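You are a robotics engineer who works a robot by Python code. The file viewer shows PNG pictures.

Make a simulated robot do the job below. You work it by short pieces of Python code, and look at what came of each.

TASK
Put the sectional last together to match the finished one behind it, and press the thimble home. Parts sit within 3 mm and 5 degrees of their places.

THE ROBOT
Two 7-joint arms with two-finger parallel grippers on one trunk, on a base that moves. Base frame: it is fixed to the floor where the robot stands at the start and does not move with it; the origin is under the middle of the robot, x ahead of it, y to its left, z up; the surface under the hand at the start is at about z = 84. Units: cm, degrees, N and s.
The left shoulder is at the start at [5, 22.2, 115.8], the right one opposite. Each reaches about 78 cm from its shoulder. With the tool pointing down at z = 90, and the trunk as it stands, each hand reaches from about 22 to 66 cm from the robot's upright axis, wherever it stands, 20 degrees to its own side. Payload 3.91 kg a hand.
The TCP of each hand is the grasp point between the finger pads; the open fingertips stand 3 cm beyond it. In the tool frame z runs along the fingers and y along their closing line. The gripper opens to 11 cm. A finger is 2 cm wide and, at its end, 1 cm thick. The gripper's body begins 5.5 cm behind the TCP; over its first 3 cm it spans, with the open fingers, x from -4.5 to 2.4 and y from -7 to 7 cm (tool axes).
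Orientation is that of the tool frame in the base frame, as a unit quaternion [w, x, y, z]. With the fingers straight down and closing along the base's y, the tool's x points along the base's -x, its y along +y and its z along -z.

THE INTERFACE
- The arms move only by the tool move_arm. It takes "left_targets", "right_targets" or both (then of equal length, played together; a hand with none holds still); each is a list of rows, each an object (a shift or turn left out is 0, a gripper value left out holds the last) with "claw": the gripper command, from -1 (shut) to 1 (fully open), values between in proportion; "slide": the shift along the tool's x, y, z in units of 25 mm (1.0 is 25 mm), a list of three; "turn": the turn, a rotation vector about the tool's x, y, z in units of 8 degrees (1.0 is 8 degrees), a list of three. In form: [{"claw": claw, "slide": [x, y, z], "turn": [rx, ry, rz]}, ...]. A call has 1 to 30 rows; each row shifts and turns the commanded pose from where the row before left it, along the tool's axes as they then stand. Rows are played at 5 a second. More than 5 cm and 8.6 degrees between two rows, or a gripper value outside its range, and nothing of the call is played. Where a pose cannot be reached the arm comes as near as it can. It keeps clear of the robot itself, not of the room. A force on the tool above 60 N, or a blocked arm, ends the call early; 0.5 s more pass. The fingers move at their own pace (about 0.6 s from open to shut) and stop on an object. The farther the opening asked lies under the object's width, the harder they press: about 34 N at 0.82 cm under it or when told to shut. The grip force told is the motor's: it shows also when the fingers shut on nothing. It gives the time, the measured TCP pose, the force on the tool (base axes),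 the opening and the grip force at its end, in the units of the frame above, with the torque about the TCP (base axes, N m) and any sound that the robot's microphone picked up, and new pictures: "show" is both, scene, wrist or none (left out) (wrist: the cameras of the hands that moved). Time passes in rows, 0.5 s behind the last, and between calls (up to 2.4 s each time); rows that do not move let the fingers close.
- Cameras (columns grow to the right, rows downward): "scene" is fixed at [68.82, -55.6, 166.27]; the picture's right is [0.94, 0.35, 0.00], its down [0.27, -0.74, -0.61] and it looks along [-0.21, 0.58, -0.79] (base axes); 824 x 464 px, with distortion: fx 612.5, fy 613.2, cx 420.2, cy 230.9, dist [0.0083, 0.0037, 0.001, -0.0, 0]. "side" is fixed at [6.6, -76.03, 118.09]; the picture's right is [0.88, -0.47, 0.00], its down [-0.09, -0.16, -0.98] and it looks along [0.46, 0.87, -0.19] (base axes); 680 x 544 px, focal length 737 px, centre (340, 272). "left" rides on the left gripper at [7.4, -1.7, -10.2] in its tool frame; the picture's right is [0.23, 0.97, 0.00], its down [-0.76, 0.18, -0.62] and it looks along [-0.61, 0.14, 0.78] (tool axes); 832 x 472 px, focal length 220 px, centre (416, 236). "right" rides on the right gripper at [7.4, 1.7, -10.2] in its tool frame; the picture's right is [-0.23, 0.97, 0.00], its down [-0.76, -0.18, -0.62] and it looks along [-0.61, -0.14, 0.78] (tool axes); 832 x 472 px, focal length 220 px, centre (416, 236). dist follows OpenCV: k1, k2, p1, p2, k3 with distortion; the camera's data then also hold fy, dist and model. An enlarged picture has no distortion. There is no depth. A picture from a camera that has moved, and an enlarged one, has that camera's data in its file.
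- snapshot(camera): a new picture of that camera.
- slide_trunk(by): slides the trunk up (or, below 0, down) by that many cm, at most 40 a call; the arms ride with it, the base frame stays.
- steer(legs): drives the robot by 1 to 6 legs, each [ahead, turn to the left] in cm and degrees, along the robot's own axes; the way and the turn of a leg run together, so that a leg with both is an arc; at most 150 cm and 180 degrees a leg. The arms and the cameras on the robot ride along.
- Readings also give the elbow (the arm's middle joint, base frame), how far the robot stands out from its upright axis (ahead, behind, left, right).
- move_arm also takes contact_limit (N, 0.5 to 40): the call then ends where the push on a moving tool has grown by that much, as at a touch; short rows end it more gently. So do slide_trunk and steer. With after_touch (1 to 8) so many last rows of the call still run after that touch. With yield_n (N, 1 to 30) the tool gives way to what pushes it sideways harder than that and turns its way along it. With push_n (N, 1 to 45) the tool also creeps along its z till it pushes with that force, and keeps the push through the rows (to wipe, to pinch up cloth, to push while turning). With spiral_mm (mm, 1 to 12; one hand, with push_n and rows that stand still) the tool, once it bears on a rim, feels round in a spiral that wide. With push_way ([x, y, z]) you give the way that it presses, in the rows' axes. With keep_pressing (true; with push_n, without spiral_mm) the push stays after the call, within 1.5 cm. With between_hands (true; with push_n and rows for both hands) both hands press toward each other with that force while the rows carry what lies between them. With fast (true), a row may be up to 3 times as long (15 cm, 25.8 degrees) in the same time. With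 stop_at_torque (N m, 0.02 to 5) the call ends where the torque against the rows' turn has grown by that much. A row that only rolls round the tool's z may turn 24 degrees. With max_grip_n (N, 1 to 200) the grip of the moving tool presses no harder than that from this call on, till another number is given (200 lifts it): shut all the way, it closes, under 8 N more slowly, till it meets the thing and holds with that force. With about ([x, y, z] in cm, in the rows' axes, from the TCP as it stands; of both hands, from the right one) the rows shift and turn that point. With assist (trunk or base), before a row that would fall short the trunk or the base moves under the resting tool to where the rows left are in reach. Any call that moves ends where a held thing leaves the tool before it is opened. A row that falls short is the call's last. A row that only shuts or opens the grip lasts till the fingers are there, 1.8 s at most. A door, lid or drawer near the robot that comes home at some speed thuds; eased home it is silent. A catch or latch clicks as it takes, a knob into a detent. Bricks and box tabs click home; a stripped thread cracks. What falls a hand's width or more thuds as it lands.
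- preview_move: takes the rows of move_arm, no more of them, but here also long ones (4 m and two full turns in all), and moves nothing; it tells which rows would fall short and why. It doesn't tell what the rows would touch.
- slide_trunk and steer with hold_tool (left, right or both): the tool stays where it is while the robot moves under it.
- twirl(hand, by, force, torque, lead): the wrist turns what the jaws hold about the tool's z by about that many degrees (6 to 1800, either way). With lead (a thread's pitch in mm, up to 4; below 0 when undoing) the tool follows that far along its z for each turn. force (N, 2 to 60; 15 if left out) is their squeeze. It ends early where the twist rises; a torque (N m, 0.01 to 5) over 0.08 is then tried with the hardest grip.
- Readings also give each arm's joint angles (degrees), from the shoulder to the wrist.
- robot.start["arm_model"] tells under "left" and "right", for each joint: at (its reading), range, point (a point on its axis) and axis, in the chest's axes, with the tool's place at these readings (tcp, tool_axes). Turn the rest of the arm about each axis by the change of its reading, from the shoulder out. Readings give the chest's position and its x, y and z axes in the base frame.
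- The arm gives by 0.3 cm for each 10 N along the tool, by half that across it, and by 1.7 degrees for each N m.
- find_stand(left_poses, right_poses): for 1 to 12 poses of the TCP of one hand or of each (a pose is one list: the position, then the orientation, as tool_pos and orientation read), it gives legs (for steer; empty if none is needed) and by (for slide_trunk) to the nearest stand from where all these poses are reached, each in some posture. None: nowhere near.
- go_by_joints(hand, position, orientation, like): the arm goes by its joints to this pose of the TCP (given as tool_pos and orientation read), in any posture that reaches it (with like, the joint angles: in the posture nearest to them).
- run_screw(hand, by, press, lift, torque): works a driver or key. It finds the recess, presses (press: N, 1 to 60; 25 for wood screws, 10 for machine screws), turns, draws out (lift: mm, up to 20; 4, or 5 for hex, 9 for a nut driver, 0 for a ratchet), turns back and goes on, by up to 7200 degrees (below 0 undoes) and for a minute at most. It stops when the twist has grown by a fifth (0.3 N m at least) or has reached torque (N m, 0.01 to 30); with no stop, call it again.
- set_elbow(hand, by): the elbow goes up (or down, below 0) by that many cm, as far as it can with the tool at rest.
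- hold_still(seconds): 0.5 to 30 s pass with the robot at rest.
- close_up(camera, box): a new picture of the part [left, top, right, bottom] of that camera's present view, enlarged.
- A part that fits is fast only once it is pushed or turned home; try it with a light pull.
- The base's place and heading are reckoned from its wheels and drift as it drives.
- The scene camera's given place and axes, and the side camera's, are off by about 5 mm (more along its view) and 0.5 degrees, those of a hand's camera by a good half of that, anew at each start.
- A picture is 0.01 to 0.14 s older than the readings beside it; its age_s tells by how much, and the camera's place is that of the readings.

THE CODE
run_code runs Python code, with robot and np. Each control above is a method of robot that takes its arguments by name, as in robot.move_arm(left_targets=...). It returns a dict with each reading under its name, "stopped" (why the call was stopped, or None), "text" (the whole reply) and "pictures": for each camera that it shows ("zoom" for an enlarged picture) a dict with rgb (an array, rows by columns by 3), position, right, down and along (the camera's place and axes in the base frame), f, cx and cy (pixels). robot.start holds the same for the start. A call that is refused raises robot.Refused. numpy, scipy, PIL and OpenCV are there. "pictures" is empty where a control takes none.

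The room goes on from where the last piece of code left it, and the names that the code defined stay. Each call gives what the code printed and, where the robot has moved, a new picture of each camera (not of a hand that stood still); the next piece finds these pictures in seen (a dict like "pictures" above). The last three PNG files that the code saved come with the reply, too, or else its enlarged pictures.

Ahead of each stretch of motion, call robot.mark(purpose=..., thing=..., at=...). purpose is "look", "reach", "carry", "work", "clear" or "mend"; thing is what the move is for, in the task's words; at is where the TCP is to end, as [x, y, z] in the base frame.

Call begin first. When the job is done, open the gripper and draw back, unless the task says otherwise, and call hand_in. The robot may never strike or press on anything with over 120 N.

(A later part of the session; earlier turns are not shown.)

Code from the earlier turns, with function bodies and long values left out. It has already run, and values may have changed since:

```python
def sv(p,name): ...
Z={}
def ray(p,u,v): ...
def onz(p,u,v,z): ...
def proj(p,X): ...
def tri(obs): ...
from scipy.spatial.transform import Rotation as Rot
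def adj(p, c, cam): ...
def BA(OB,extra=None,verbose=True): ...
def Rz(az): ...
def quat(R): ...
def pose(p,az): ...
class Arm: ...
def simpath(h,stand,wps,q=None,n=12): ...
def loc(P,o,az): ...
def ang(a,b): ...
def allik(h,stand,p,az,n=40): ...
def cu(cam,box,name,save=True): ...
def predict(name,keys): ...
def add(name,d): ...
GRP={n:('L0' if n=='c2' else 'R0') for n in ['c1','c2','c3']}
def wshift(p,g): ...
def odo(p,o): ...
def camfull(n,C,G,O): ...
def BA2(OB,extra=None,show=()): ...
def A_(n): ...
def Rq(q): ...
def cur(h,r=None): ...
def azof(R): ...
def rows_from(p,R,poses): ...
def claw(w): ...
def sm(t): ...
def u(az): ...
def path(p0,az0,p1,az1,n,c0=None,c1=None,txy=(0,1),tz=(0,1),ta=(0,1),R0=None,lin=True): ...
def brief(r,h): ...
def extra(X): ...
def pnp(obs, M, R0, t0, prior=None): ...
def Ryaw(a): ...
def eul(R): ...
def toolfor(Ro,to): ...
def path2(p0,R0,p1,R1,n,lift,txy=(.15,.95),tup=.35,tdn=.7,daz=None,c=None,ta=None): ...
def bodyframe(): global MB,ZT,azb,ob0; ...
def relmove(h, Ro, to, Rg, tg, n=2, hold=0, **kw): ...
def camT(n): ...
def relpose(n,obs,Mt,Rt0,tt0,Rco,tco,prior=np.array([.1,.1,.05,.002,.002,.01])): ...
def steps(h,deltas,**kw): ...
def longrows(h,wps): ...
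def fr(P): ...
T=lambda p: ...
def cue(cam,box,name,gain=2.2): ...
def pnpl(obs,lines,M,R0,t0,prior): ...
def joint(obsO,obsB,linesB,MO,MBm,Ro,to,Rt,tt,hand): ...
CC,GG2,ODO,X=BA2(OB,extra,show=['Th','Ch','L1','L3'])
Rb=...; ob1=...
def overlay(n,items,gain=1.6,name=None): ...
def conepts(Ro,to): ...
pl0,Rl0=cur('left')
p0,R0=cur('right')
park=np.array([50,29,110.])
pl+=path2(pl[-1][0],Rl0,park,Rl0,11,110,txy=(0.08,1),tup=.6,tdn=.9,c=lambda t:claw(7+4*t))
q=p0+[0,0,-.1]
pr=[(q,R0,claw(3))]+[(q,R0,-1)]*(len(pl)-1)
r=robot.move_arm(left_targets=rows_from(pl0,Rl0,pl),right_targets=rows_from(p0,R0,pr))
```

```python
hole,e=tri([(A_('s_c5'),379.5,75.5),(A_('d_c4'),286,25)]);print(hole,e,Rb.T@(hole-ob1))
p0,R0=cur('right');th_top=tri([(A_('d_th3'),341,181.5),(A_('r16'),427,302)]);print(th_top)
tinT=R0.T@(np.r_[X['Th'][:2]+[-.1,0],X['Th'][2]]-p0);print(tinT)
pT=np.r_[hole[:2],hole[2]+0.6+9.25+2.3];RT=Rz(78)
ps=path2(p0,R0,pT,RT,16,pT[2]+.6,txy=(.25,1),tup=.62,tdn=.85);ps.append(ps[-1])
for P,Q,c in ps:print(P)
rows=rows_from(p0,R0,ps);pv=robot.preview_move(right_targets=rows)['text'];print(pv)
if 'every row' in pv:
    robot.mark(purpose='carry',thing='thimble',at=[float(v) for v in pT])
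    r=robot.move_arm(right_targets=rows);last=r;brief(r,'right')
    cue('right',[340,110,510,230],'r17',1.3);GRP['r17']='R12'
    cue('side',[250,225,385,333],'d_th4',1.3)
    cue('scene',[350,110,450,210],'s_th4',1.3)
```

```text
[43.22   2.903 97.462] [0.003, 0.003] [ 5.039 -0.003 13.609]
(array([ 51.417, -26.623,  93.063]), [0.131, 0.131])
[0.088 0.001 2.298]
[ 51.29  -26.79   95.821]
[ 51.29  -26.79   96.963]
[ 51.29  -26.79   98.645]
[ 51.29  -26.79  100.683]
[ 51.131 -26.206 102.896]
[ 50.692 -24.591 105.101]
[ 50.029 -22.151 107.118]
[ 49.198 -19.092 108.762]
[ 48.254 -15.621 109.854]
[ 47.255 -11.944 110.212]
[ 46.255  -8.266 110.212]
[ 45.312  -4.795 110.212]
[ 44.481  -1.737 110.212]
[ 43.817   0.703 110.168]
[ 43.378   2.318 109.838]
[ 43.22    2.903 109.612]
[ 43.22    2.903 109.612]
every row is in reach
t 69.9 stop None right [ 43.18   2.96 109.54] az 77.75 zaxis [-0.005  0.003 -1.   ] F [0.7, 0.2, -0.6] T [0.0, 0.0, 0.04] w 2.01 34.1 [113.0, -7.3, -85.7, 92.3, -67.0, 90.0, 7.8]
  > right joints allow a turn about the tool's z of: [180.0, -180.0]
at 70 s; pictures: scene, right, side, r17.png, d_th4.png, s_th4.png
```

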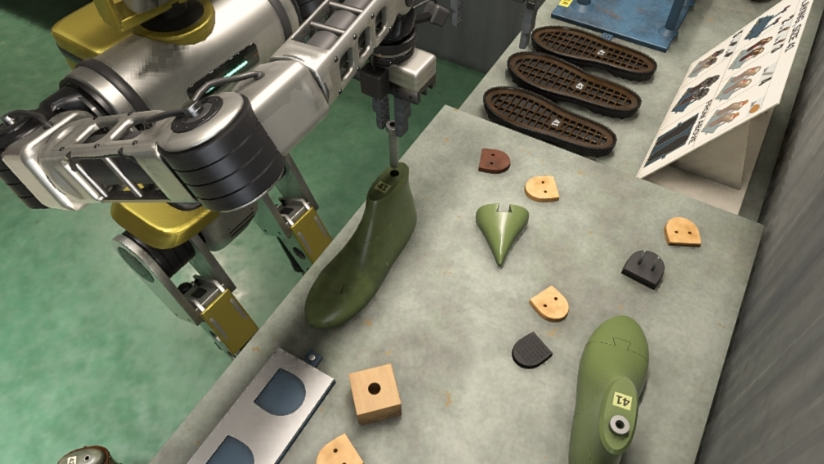

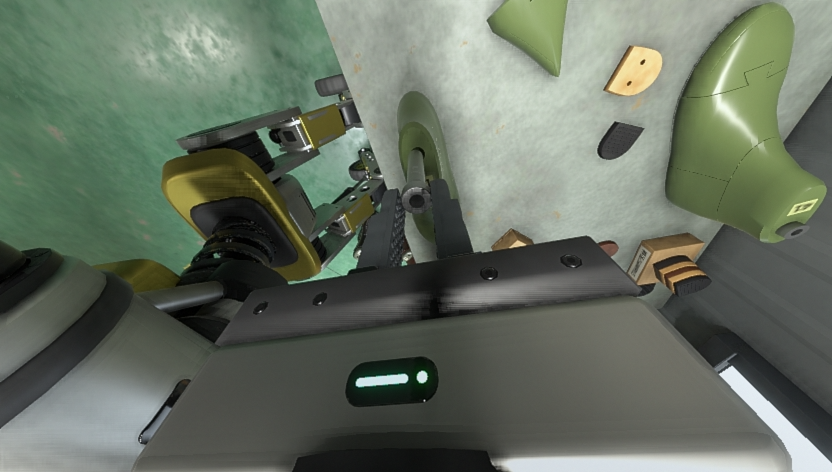

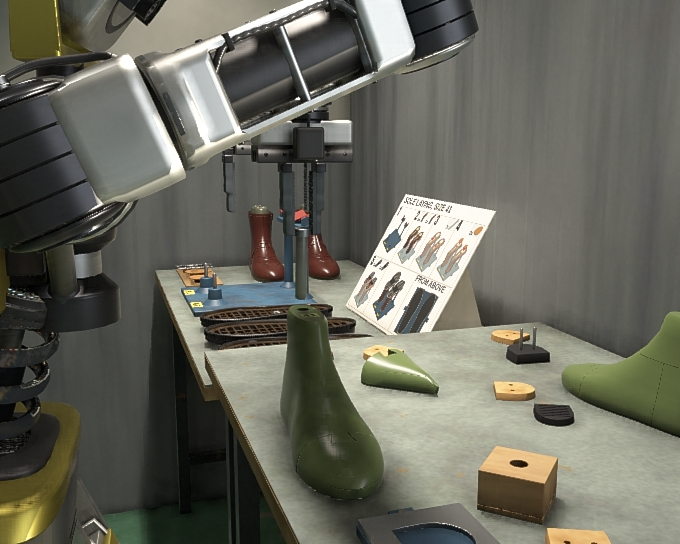

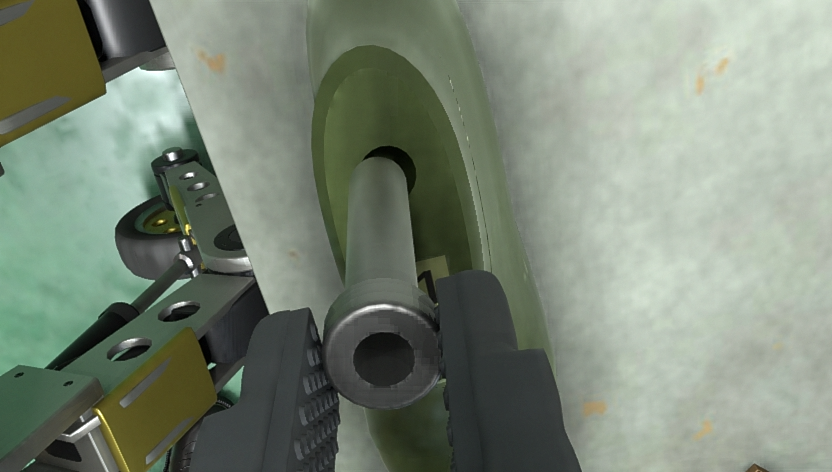

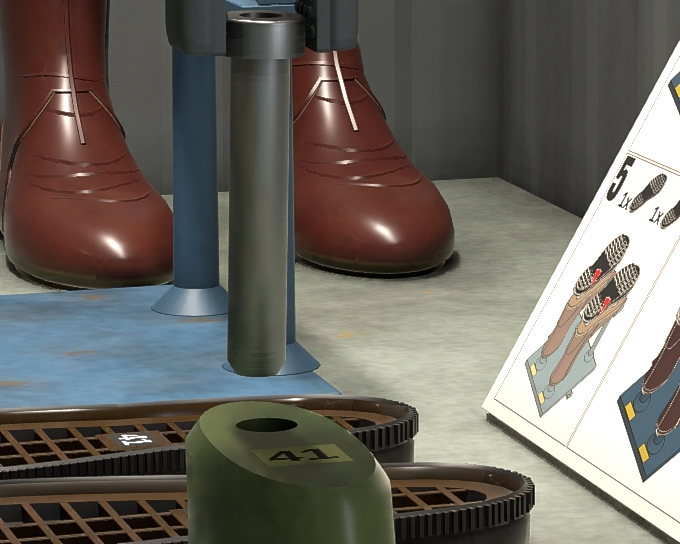

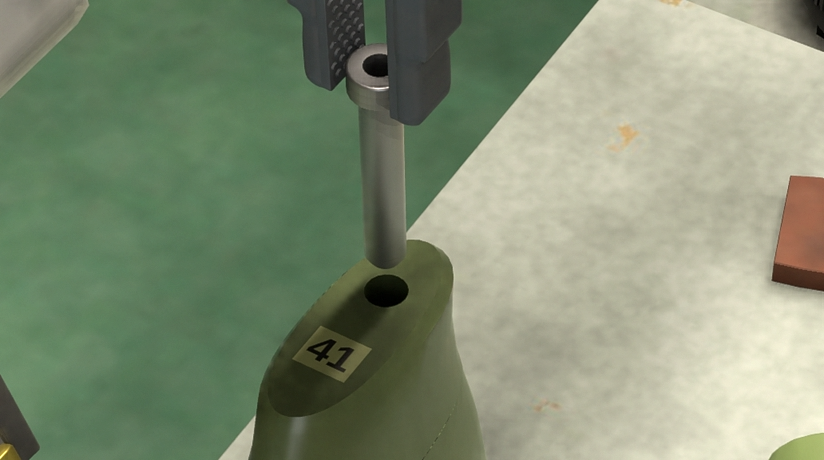

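```python
def axisfit(obs):
    A=[];b=[];
    for n,uv1,uv2 in obs:
        o,d1=ray(A_(n),*uv1);_,d2=ray(A_(n),*uv2);N=np.cross(d1,d2);N/=np.linalg.norm(N);A.append(N);b.append(N@o)
    A=np.array(A);b=np.array(b)
    return lambda z:np.r_[np.linalg.lstsq(A[:,:2],b-A[:,2]*z,rcond=None)[0],z]
def edges(n,y,x0,x1):
    a=Z[n]['rgb'].astype(float)[y-2:y+3].mean(0);g=np.abs(np.diff(a,axis=0)).sum(1);out=[]
    for x in (x0,x1):
        i=x-4+np.argmax(g[x-4:x+4]);w=g[i-1:i+2];out.append(float((w@np.arange(i-1,i+2))/w.sum()+1))
    return out
E={}
for n,y,x0,x1 in [('d_th4',110,231,290),('d_th4',335,228,286),('s_th4',135,360,405),('s_th4',232,364,407),('r17',205,348,409),('r17',268,345,416)]:
    e=edges(n,y,x0,x1);print(n,y,e);E.setdefault(n,[]).append((np.mean(e),y+.5))
ax=axisfit([(n,*E[n]) for n in ['d_th4','s_th4']])
hole,e=tri([(A_('s_th4'),386.5,291),(A_('d_th4'),267.5,425)]);print('hole',hole,e)
for z in (98.7,107.2):print(ax(z),proj(A_('r17'),ax(z)))
print(proj(A_('r17'),hole))
o,d=ray(A_('d_th4'),256,372);s=((ax(98.7)-o)[:2]@d[:2])/(d[:2]@d[:2]);print('tip',o+s*d)
o,d=ray(A_('d_th4'),262,15);s=((ax(107.2)-o)[:2]@d[:2])/(d[:2]@d[:2]);print('top',o+s*d)
```

```text
d_th4 110 [230.12705882352935, 292.7732115677322]
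d_th4 335 [227.72016048144428, 286.0285986653956]
s_th4 135 [359.32958801498125, 403.8449197860962]
s_th4 232 [364.92024539877303, 407.21043165467626]
r17 205 [348.03703703703707, 409.1986681465039]
r17 268 [345.7203791469194, 416.10906862745105]
hole [43.234  2.902 97.429] [0.005, 0.005]
[43.143  3.31  98.7  ] [377.46  179.139]
[ 43.276   3.03  107.2  ] [385.574 358.736]
[387.991 175.462]
tip [43.139  3.312 98.659]
top [ 43.249   3.043 107.316]
at 70 s; pictures: none, as the robot has not moved
```

```python
cue('right',[375,130,460,178],'r18',1.6);GRP['r18']='R12'
cue('side',[275,275,335,323],'d_th5',1.4)
cue('scene',[365,140,425,190],'s_th5',1.4)
```

```text
at 70 s; pictures: r18.png, d_th5.png, s_th5.png
```

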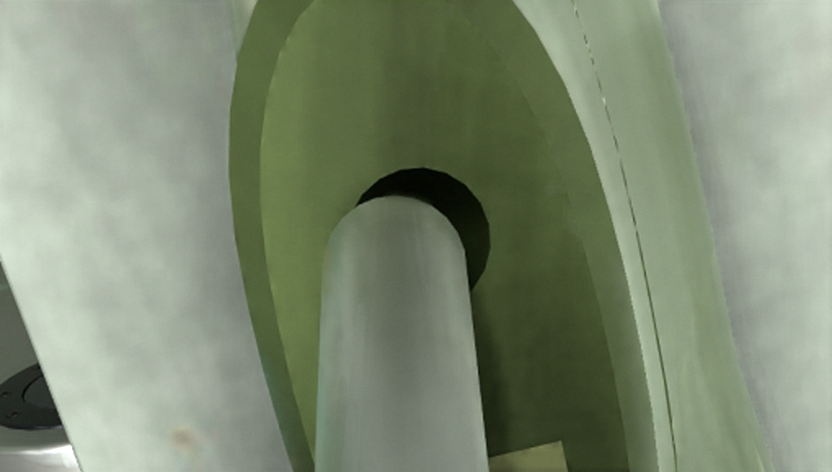

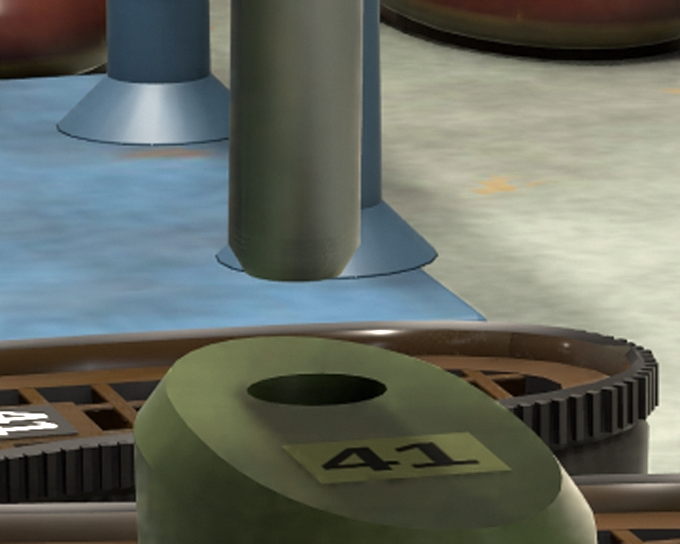

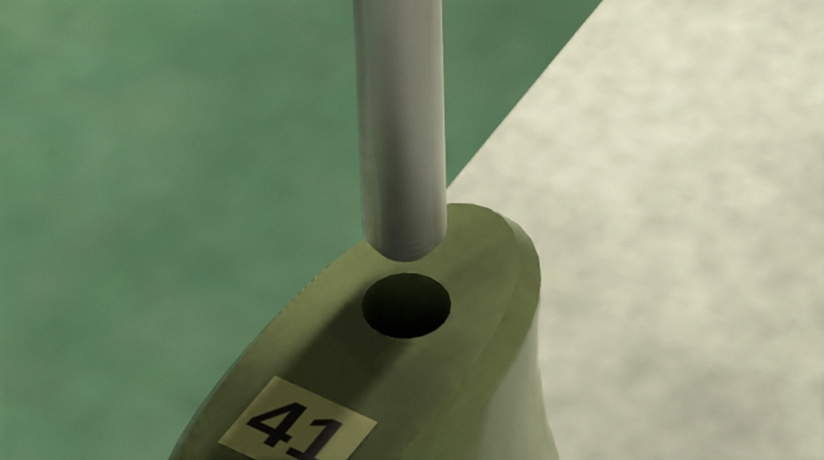

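```python
hole,e=tri([(A_('s_th5'),406.5,305.5),(A_('d_th5'),317,389)]);print('hole',hole,e,proj(A_('r18'),hole))
tip,e=tri([(A_('s_th5'),405,237.5),(A_('d_th5'),294,270)]);print('tip',tip,e,proj(A_('r18'),tip+[0,0,.3]))
print('hand cam: hole',onz(A_('r18'),419,238,hole[2]),'tip',onz(A_('r18'),395,266,tip[2]+.3))
top,e=tri([(A_('s_th4'),377,65),(A_('d_th4'),262,15)]);print('top',top,e,onz(A_('r17'),384,359,top[2]))
```

```text
hole [43.222  2.911 97.433] [0.002, 0.002] [418.262 241.756]
tip [43.115  3.249 98.685] [0.01, 0.01] [393.273 267.842]
hand cam: hole [43.246  2.943 97.433] tip [43.138  3.258 98.985]
top [ 43.233   3.066 107.337] [0.034, 0.034] [ 43.283   3.107 107.337]
at 70 s; pictures: none, as the robot has not moved
```

```python
axv=top+[.01,.01,0]-tip;axv/=np.linalg.norm(axv);rv=np.cross([0,0,1],axv);Rth=Rot.from_rotvec(rv).as_matrix()
r=relmove('right',Rth,tip,np.eye(3),hole+[0,0,.3],n=3,hold=1,contact_limit=4);last=r;brief(r,'right')
cue('right',[375,130,460,178],'r19',1.6);GRP['r19']='R13'
cue('side',[250,225,385,333],'d_th6',1.3)
cue('scene',[355,115,435,190],'s_th6',1.4)
```

```text
aim [ 43.127   2.84  108.592] 77.74207407411154
t 71.1 stop None right [ 43.13   2.8  108.59] az 77.98 zaxis [ 0.014 -0.017 -1.   ] F [0.5, 0.3, -0.8] T [-0.01, 0.0, -0.02] w 2.01 33.9 [112.9, -7.6, -86.9, 93.3, -68.2, 89.6, 8.5]
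  > right joints allow a turn about the tool's z of: [180.0, -180.0]
at 71 s; pictures: scene, right, side, r19.png, d_th6.png, s_th6.png
```

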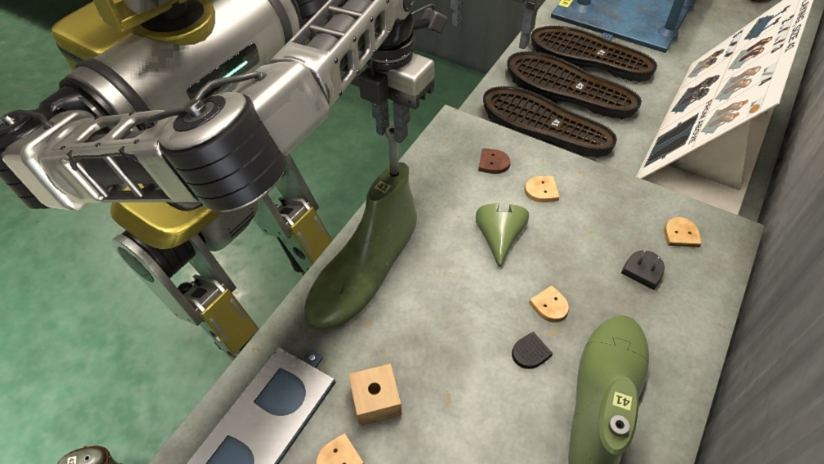

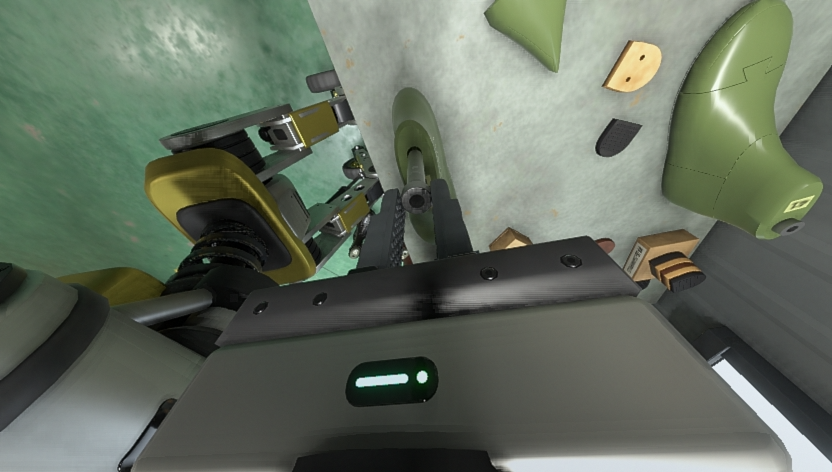

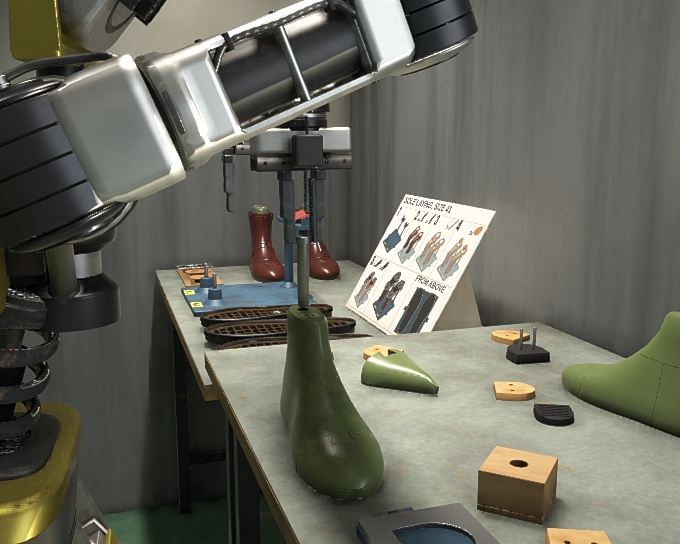

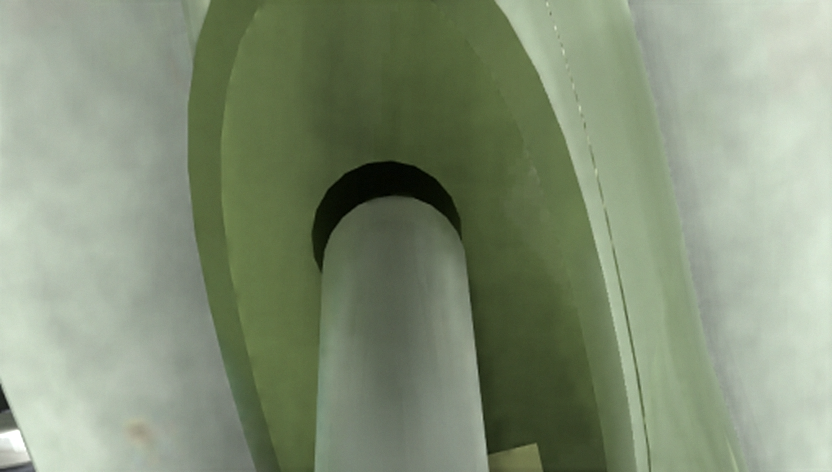

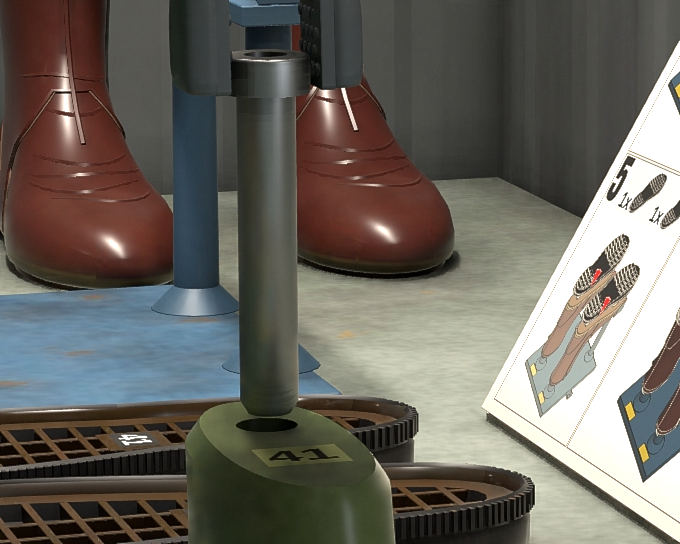

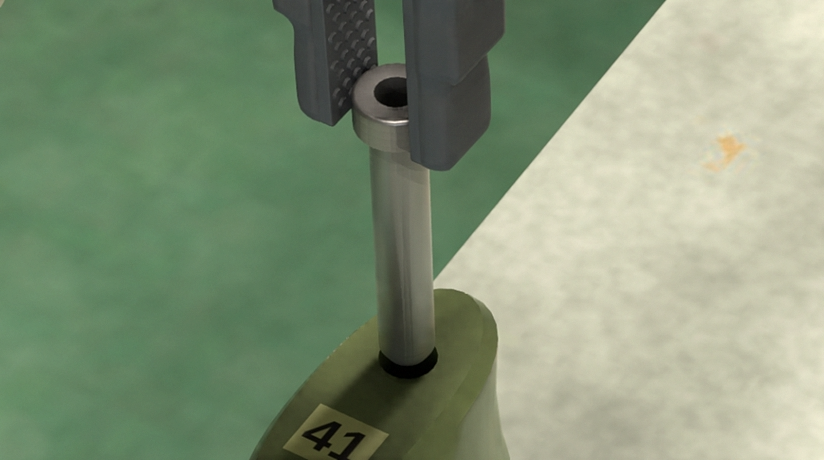

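```python
robot.mark(purpose='work',thing='thimble',at=[43.1,2.85,100.6])
r=steps('right',[[-.03,.04,-.2]]+[[0,0,-.2]]*3+[[0,0,-.5]]*9+[[0,0,-.3]]*7+[[0,0,-.15]]*4,contact_limit=8);last=r;brief(r,'right')
cue('side',[250,260,370,356],'d_th7',1.4)
cue('scene',[355,130,435,205],'s_th7',1.4)
```

```text
t 76.2 stop None right [ 43.13   2.72 100.77] az 77.82 zaxis [ 0.013 -0.016 -1.   ] F [-0.1, -1.1, 1.1] T [0.0, -0.01, -0.01] w 2.01 33.9 [106.0, -8.6, -95.2, 97.4, -75.9, 81.6, 11.4]
  > right joints allow a turn about the tool's z of: [180.0, -180.0]
at 76 s; pictures: scene, right, side, d_th7.png, s_th7.png
```

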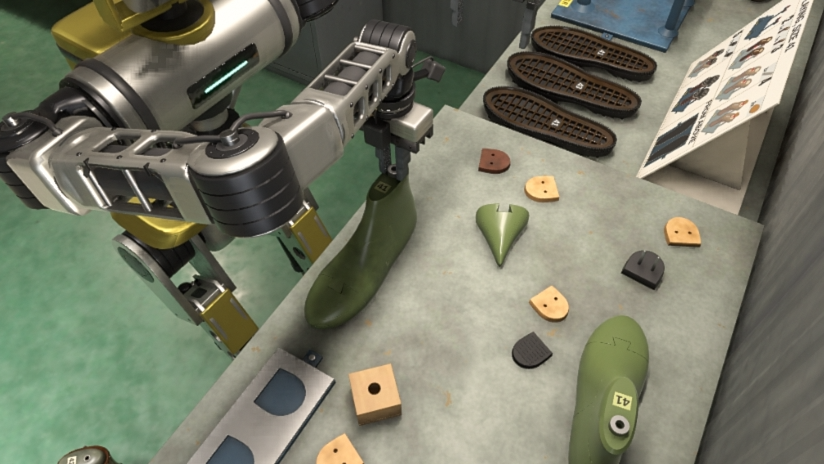

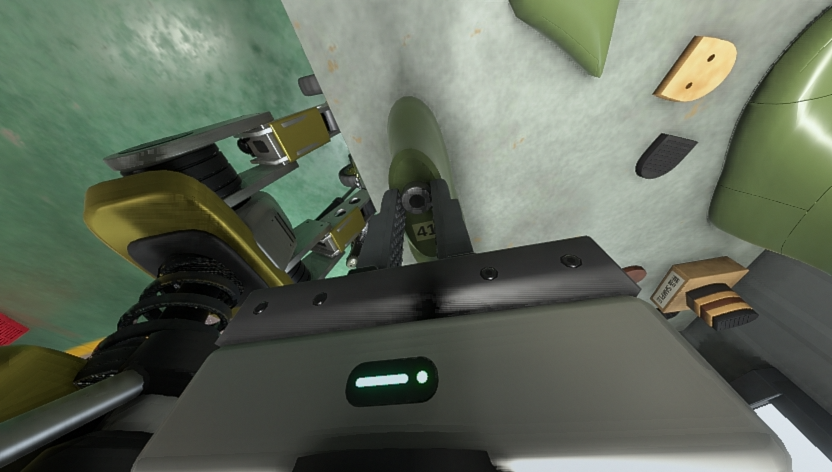

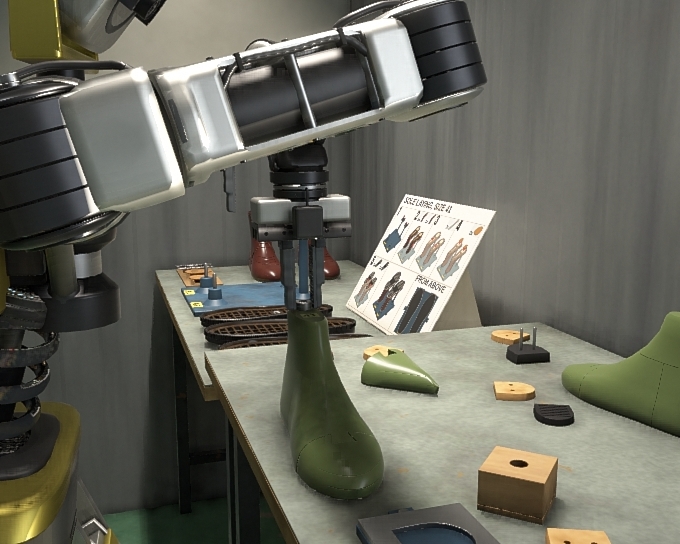

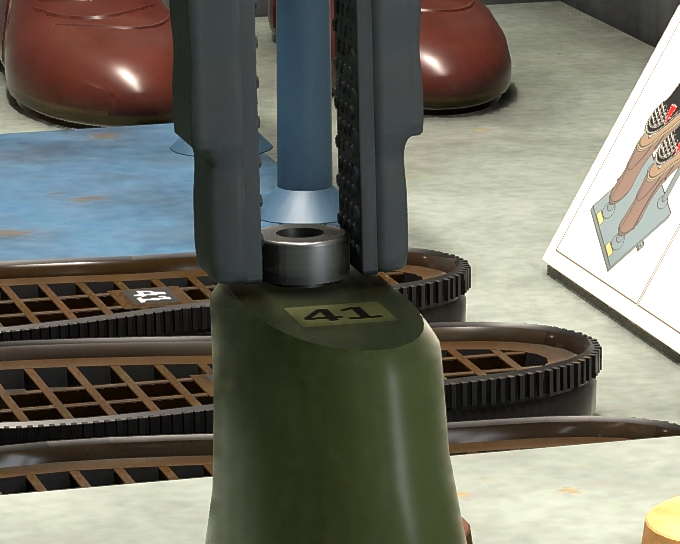

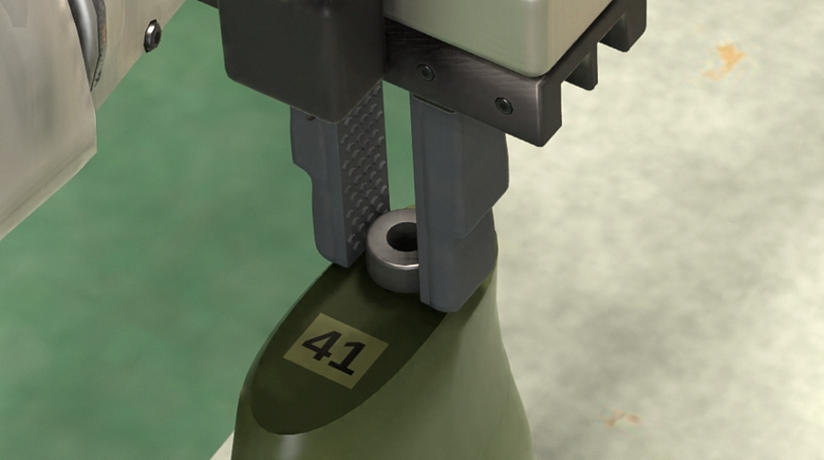

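```python
p0,R0=cur('right')
r=robot.move_arm(right_targets=[dict(slide=[0,0,0])]*6,push_n=25,push_way=[float(v) for v in R0.T@[0,0,-1]]);last=r;brief(r,'right')
cue('side',[250,260,370,356],'d_th8',1.4)
cue('scene',[355,130,435,205],'s_th8',1.4)
```

```text
t 77.6 stop None right [ 43.12   2.74 100.38] az 77.65 zaxis [ 0.017 -0.015 -1.   ] F [0.0, -4.8, 24.0] T [-0.09, 0.08, -0.01] w 2.02 34.0 [105.7, -8.6, -95.5, 97.3, -76.3, 81.3, 11.5]
  > right joints allow a turn about the tool's z of: [170.0, -180.0]
  > heard: snap
at 78 s; pictures: scene, side, d_th8.png, s_th8.png
```

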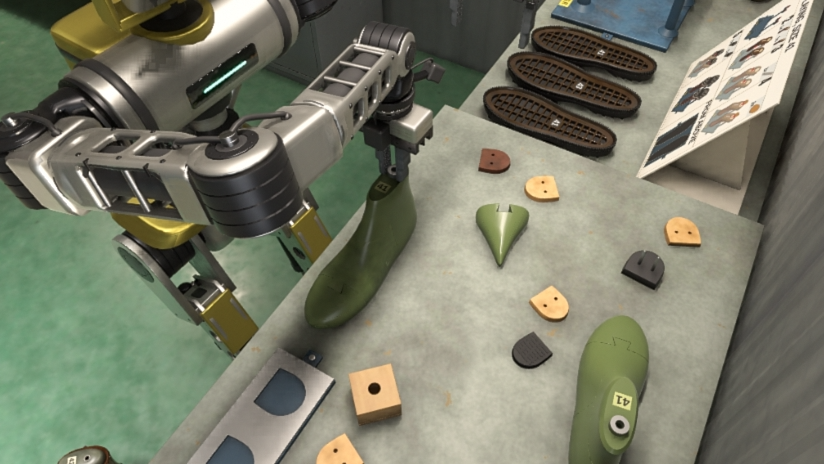

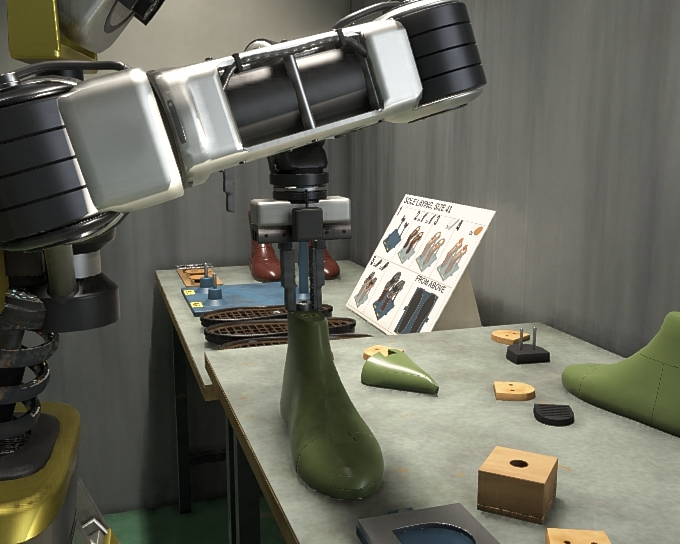

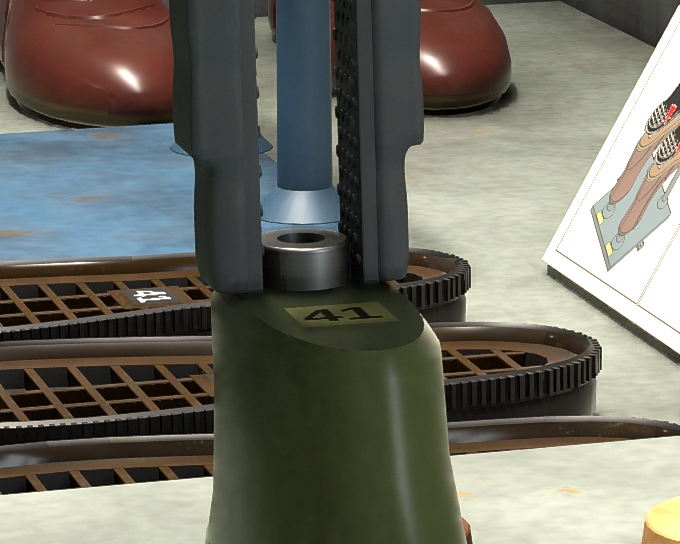

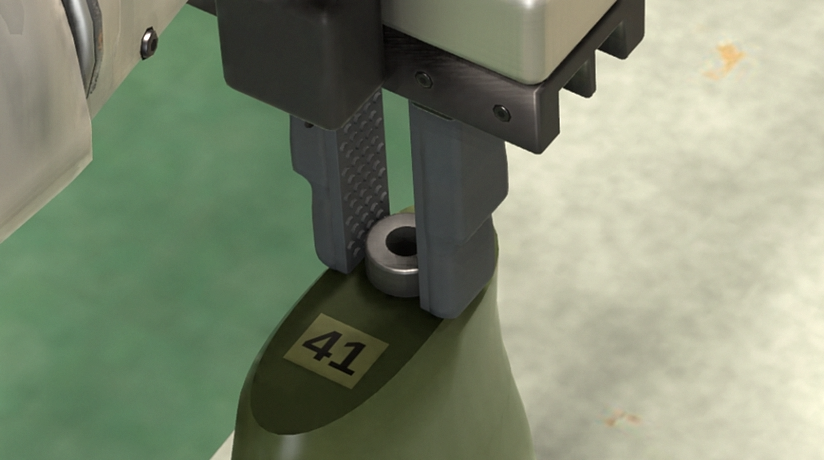

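```python
robot.mark(purpose='work',thing='thimble (light pull to check)',at=[43.1,2.75,100.8])
r=steps('right',[[0,0,.08]]*7,contact_limit=4);last=r;brief(r,'right')
cue('side',[250,260,370,356],'d_th9',1.4)
```

```text
t 78.5 stop stopped in row 2 (right hand): the force on the tool changed by as much as was asked; the commanded pose now lies on the row's line, as far along as the tool got right [ 43.05   2.96 100.55] az 77.98 zaxis [ 0.013 -0.016 -1.   ] F [-0.3, -1.6, -3.1] T [-0.02, -0.01, -0.02] w 1.97 33.9 [105.8, -8.7, -95.4, 97.4, -76.1, 81.4, 11.5]
  > right joints allow a turn about the tool's z of: [180.0, -180.0]
  > stopped in row 2 (right hand): the force on the tool changed by as much as was asked; the commanded pose now lies on the row's line, as far along as the tool got
at 79 s; pictures: scene, side, d_th9.png
```

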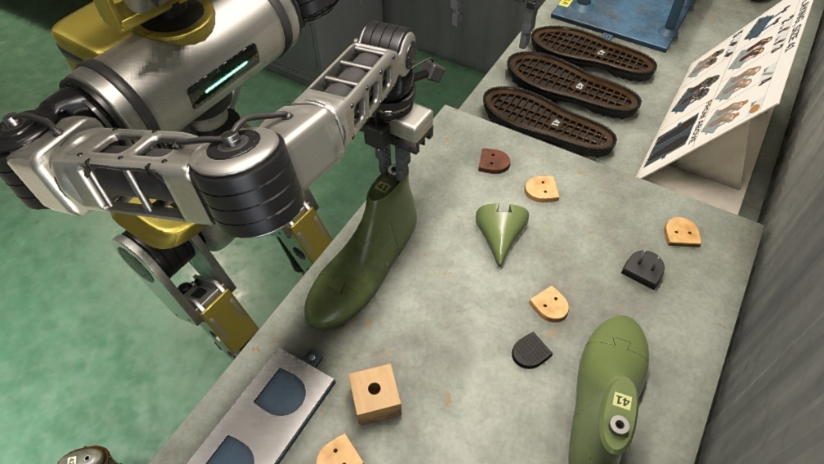

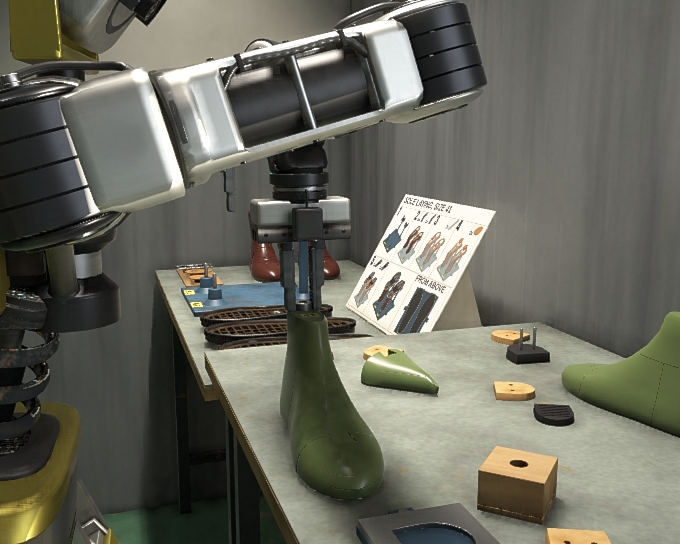

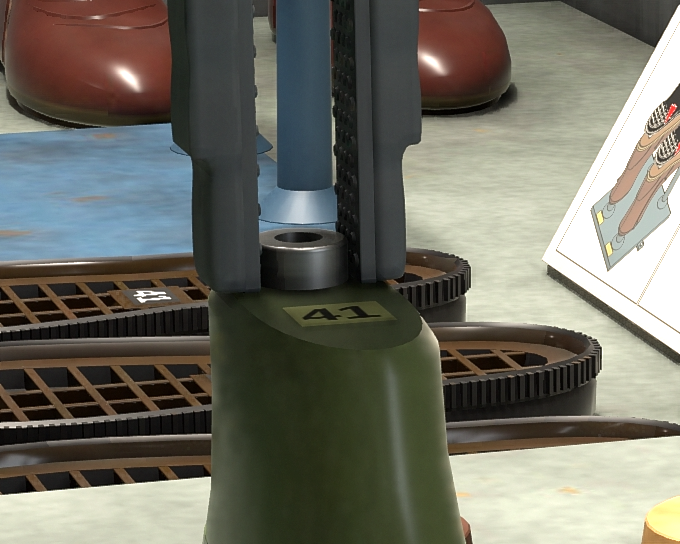

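```python
p0,R0=cur('right');park=np.array([44,-34,111.])
pr=[(p0,R0,claw(4.5)),(p0+[0,0,.3],R0,claw(5.5)),(p0+[0,0,2],R0,claw(7))]
pr+=path2(pr[-1][0],R0,park,Rz(78),12,111,txy=(0.06,1),tup=.5,tdn=.9,c=lambda t:claw(7+4*min(1,2*t)))
robot.mark(purpose='clear',thing='thimble',at=[float(v) for v in park])
r=robot.move_arm(right_targets=rows_from(p0,R0,pr));last=r;brief(r,'right')
cue('side',[240,285,420,510],'f1',1.2)
cue('scene',[290,150,440,340],'f2',1.2)
cue('side',[255,285,369,376],'f3',1.2)
```

```text
t 82.3 stop None right [ 44.22 -34.25 111.  ] az 77.98 zaxis [-0.    -0.003 -1.   ] F [0.7, 0.1, 0.1] T [-0.01, 0.0, 0.0] w 11.0 0.0 [109.1, 55.7, -86.1, 110.5, -72.7, 104.4, -35.5]
  > right joints allow a turn about the tool's z of: [210.0, -140.0]
at 82 s; pictures: scene, right, side, f1.png, f2.png, f3.png
```

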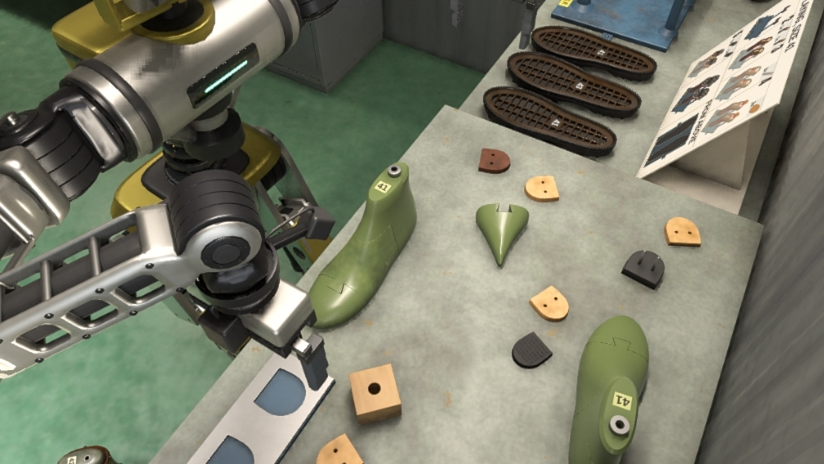

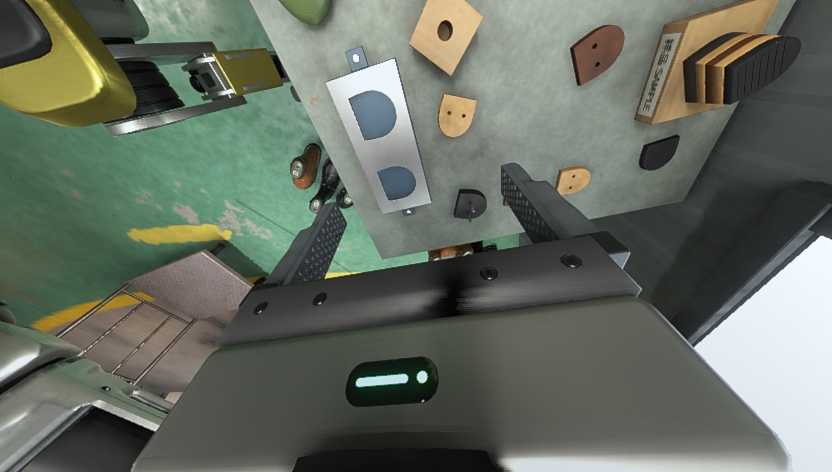

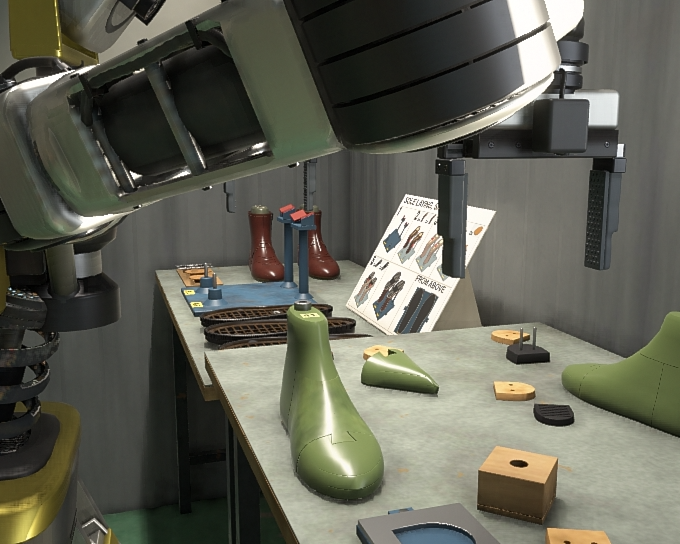

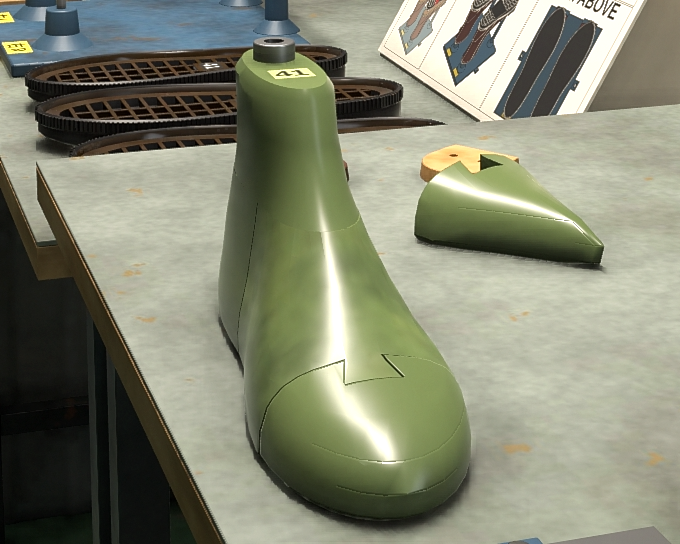

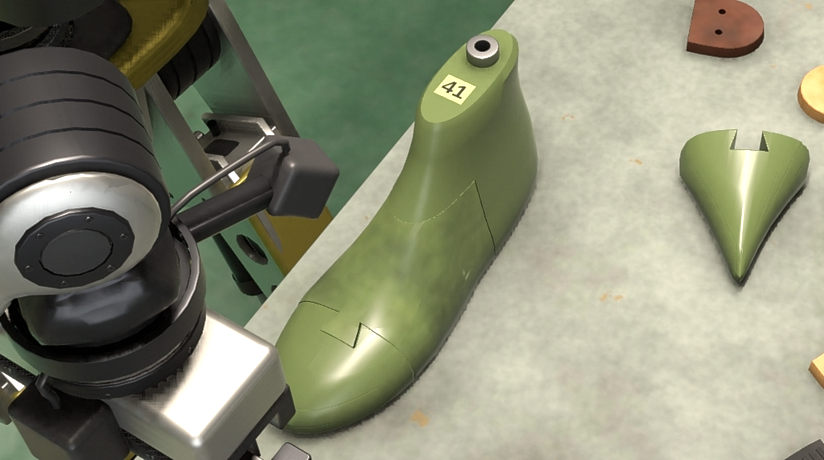

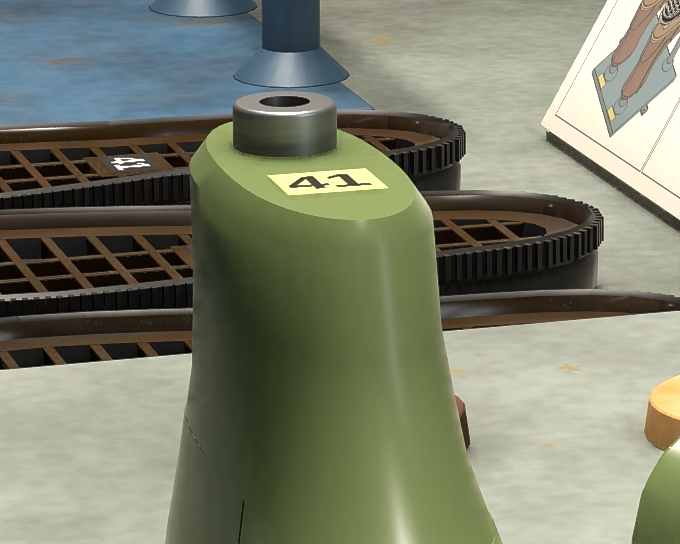

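```python
t,e=tri([(A_('f2'),482,46),(A_('f3'),285,101)]);print('head top',t,e,'above cone top',t[2]-hole[2],'in body frame',Rb.T@(t-ob1))
cu('scene',[335,195,425,265],'f4');cu('scene',[300,255,390,330],'f5')
```

```text
head top [43.193  2.89  98.372] [0.005, 0.005] above cone top 0.9388600768294282 in body frame [ 5.021  0.021 14.519]
at 82 s; pictures: f4.png, f5.png
```

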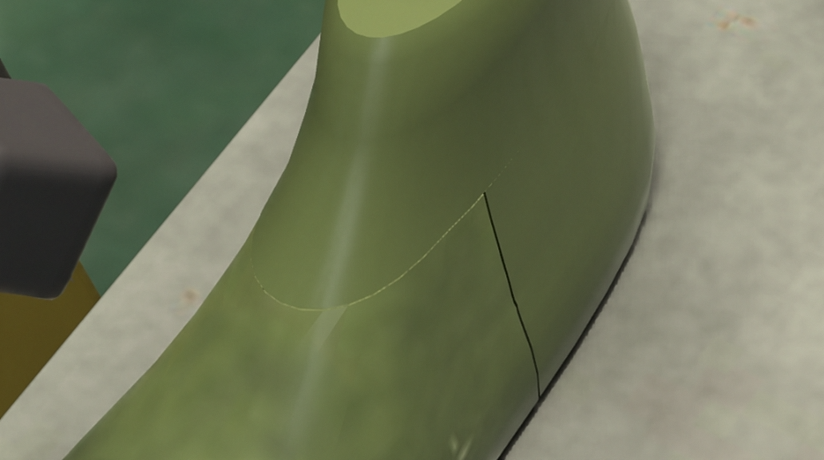

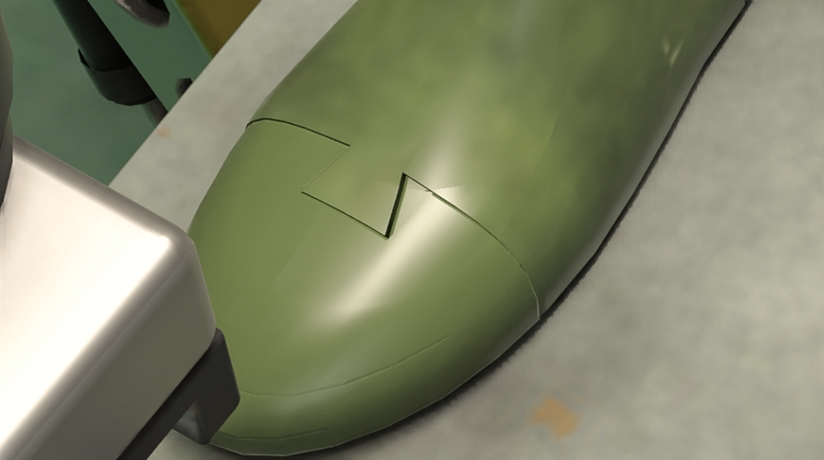

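Request:
hand_in()

```text
Handed in.
```

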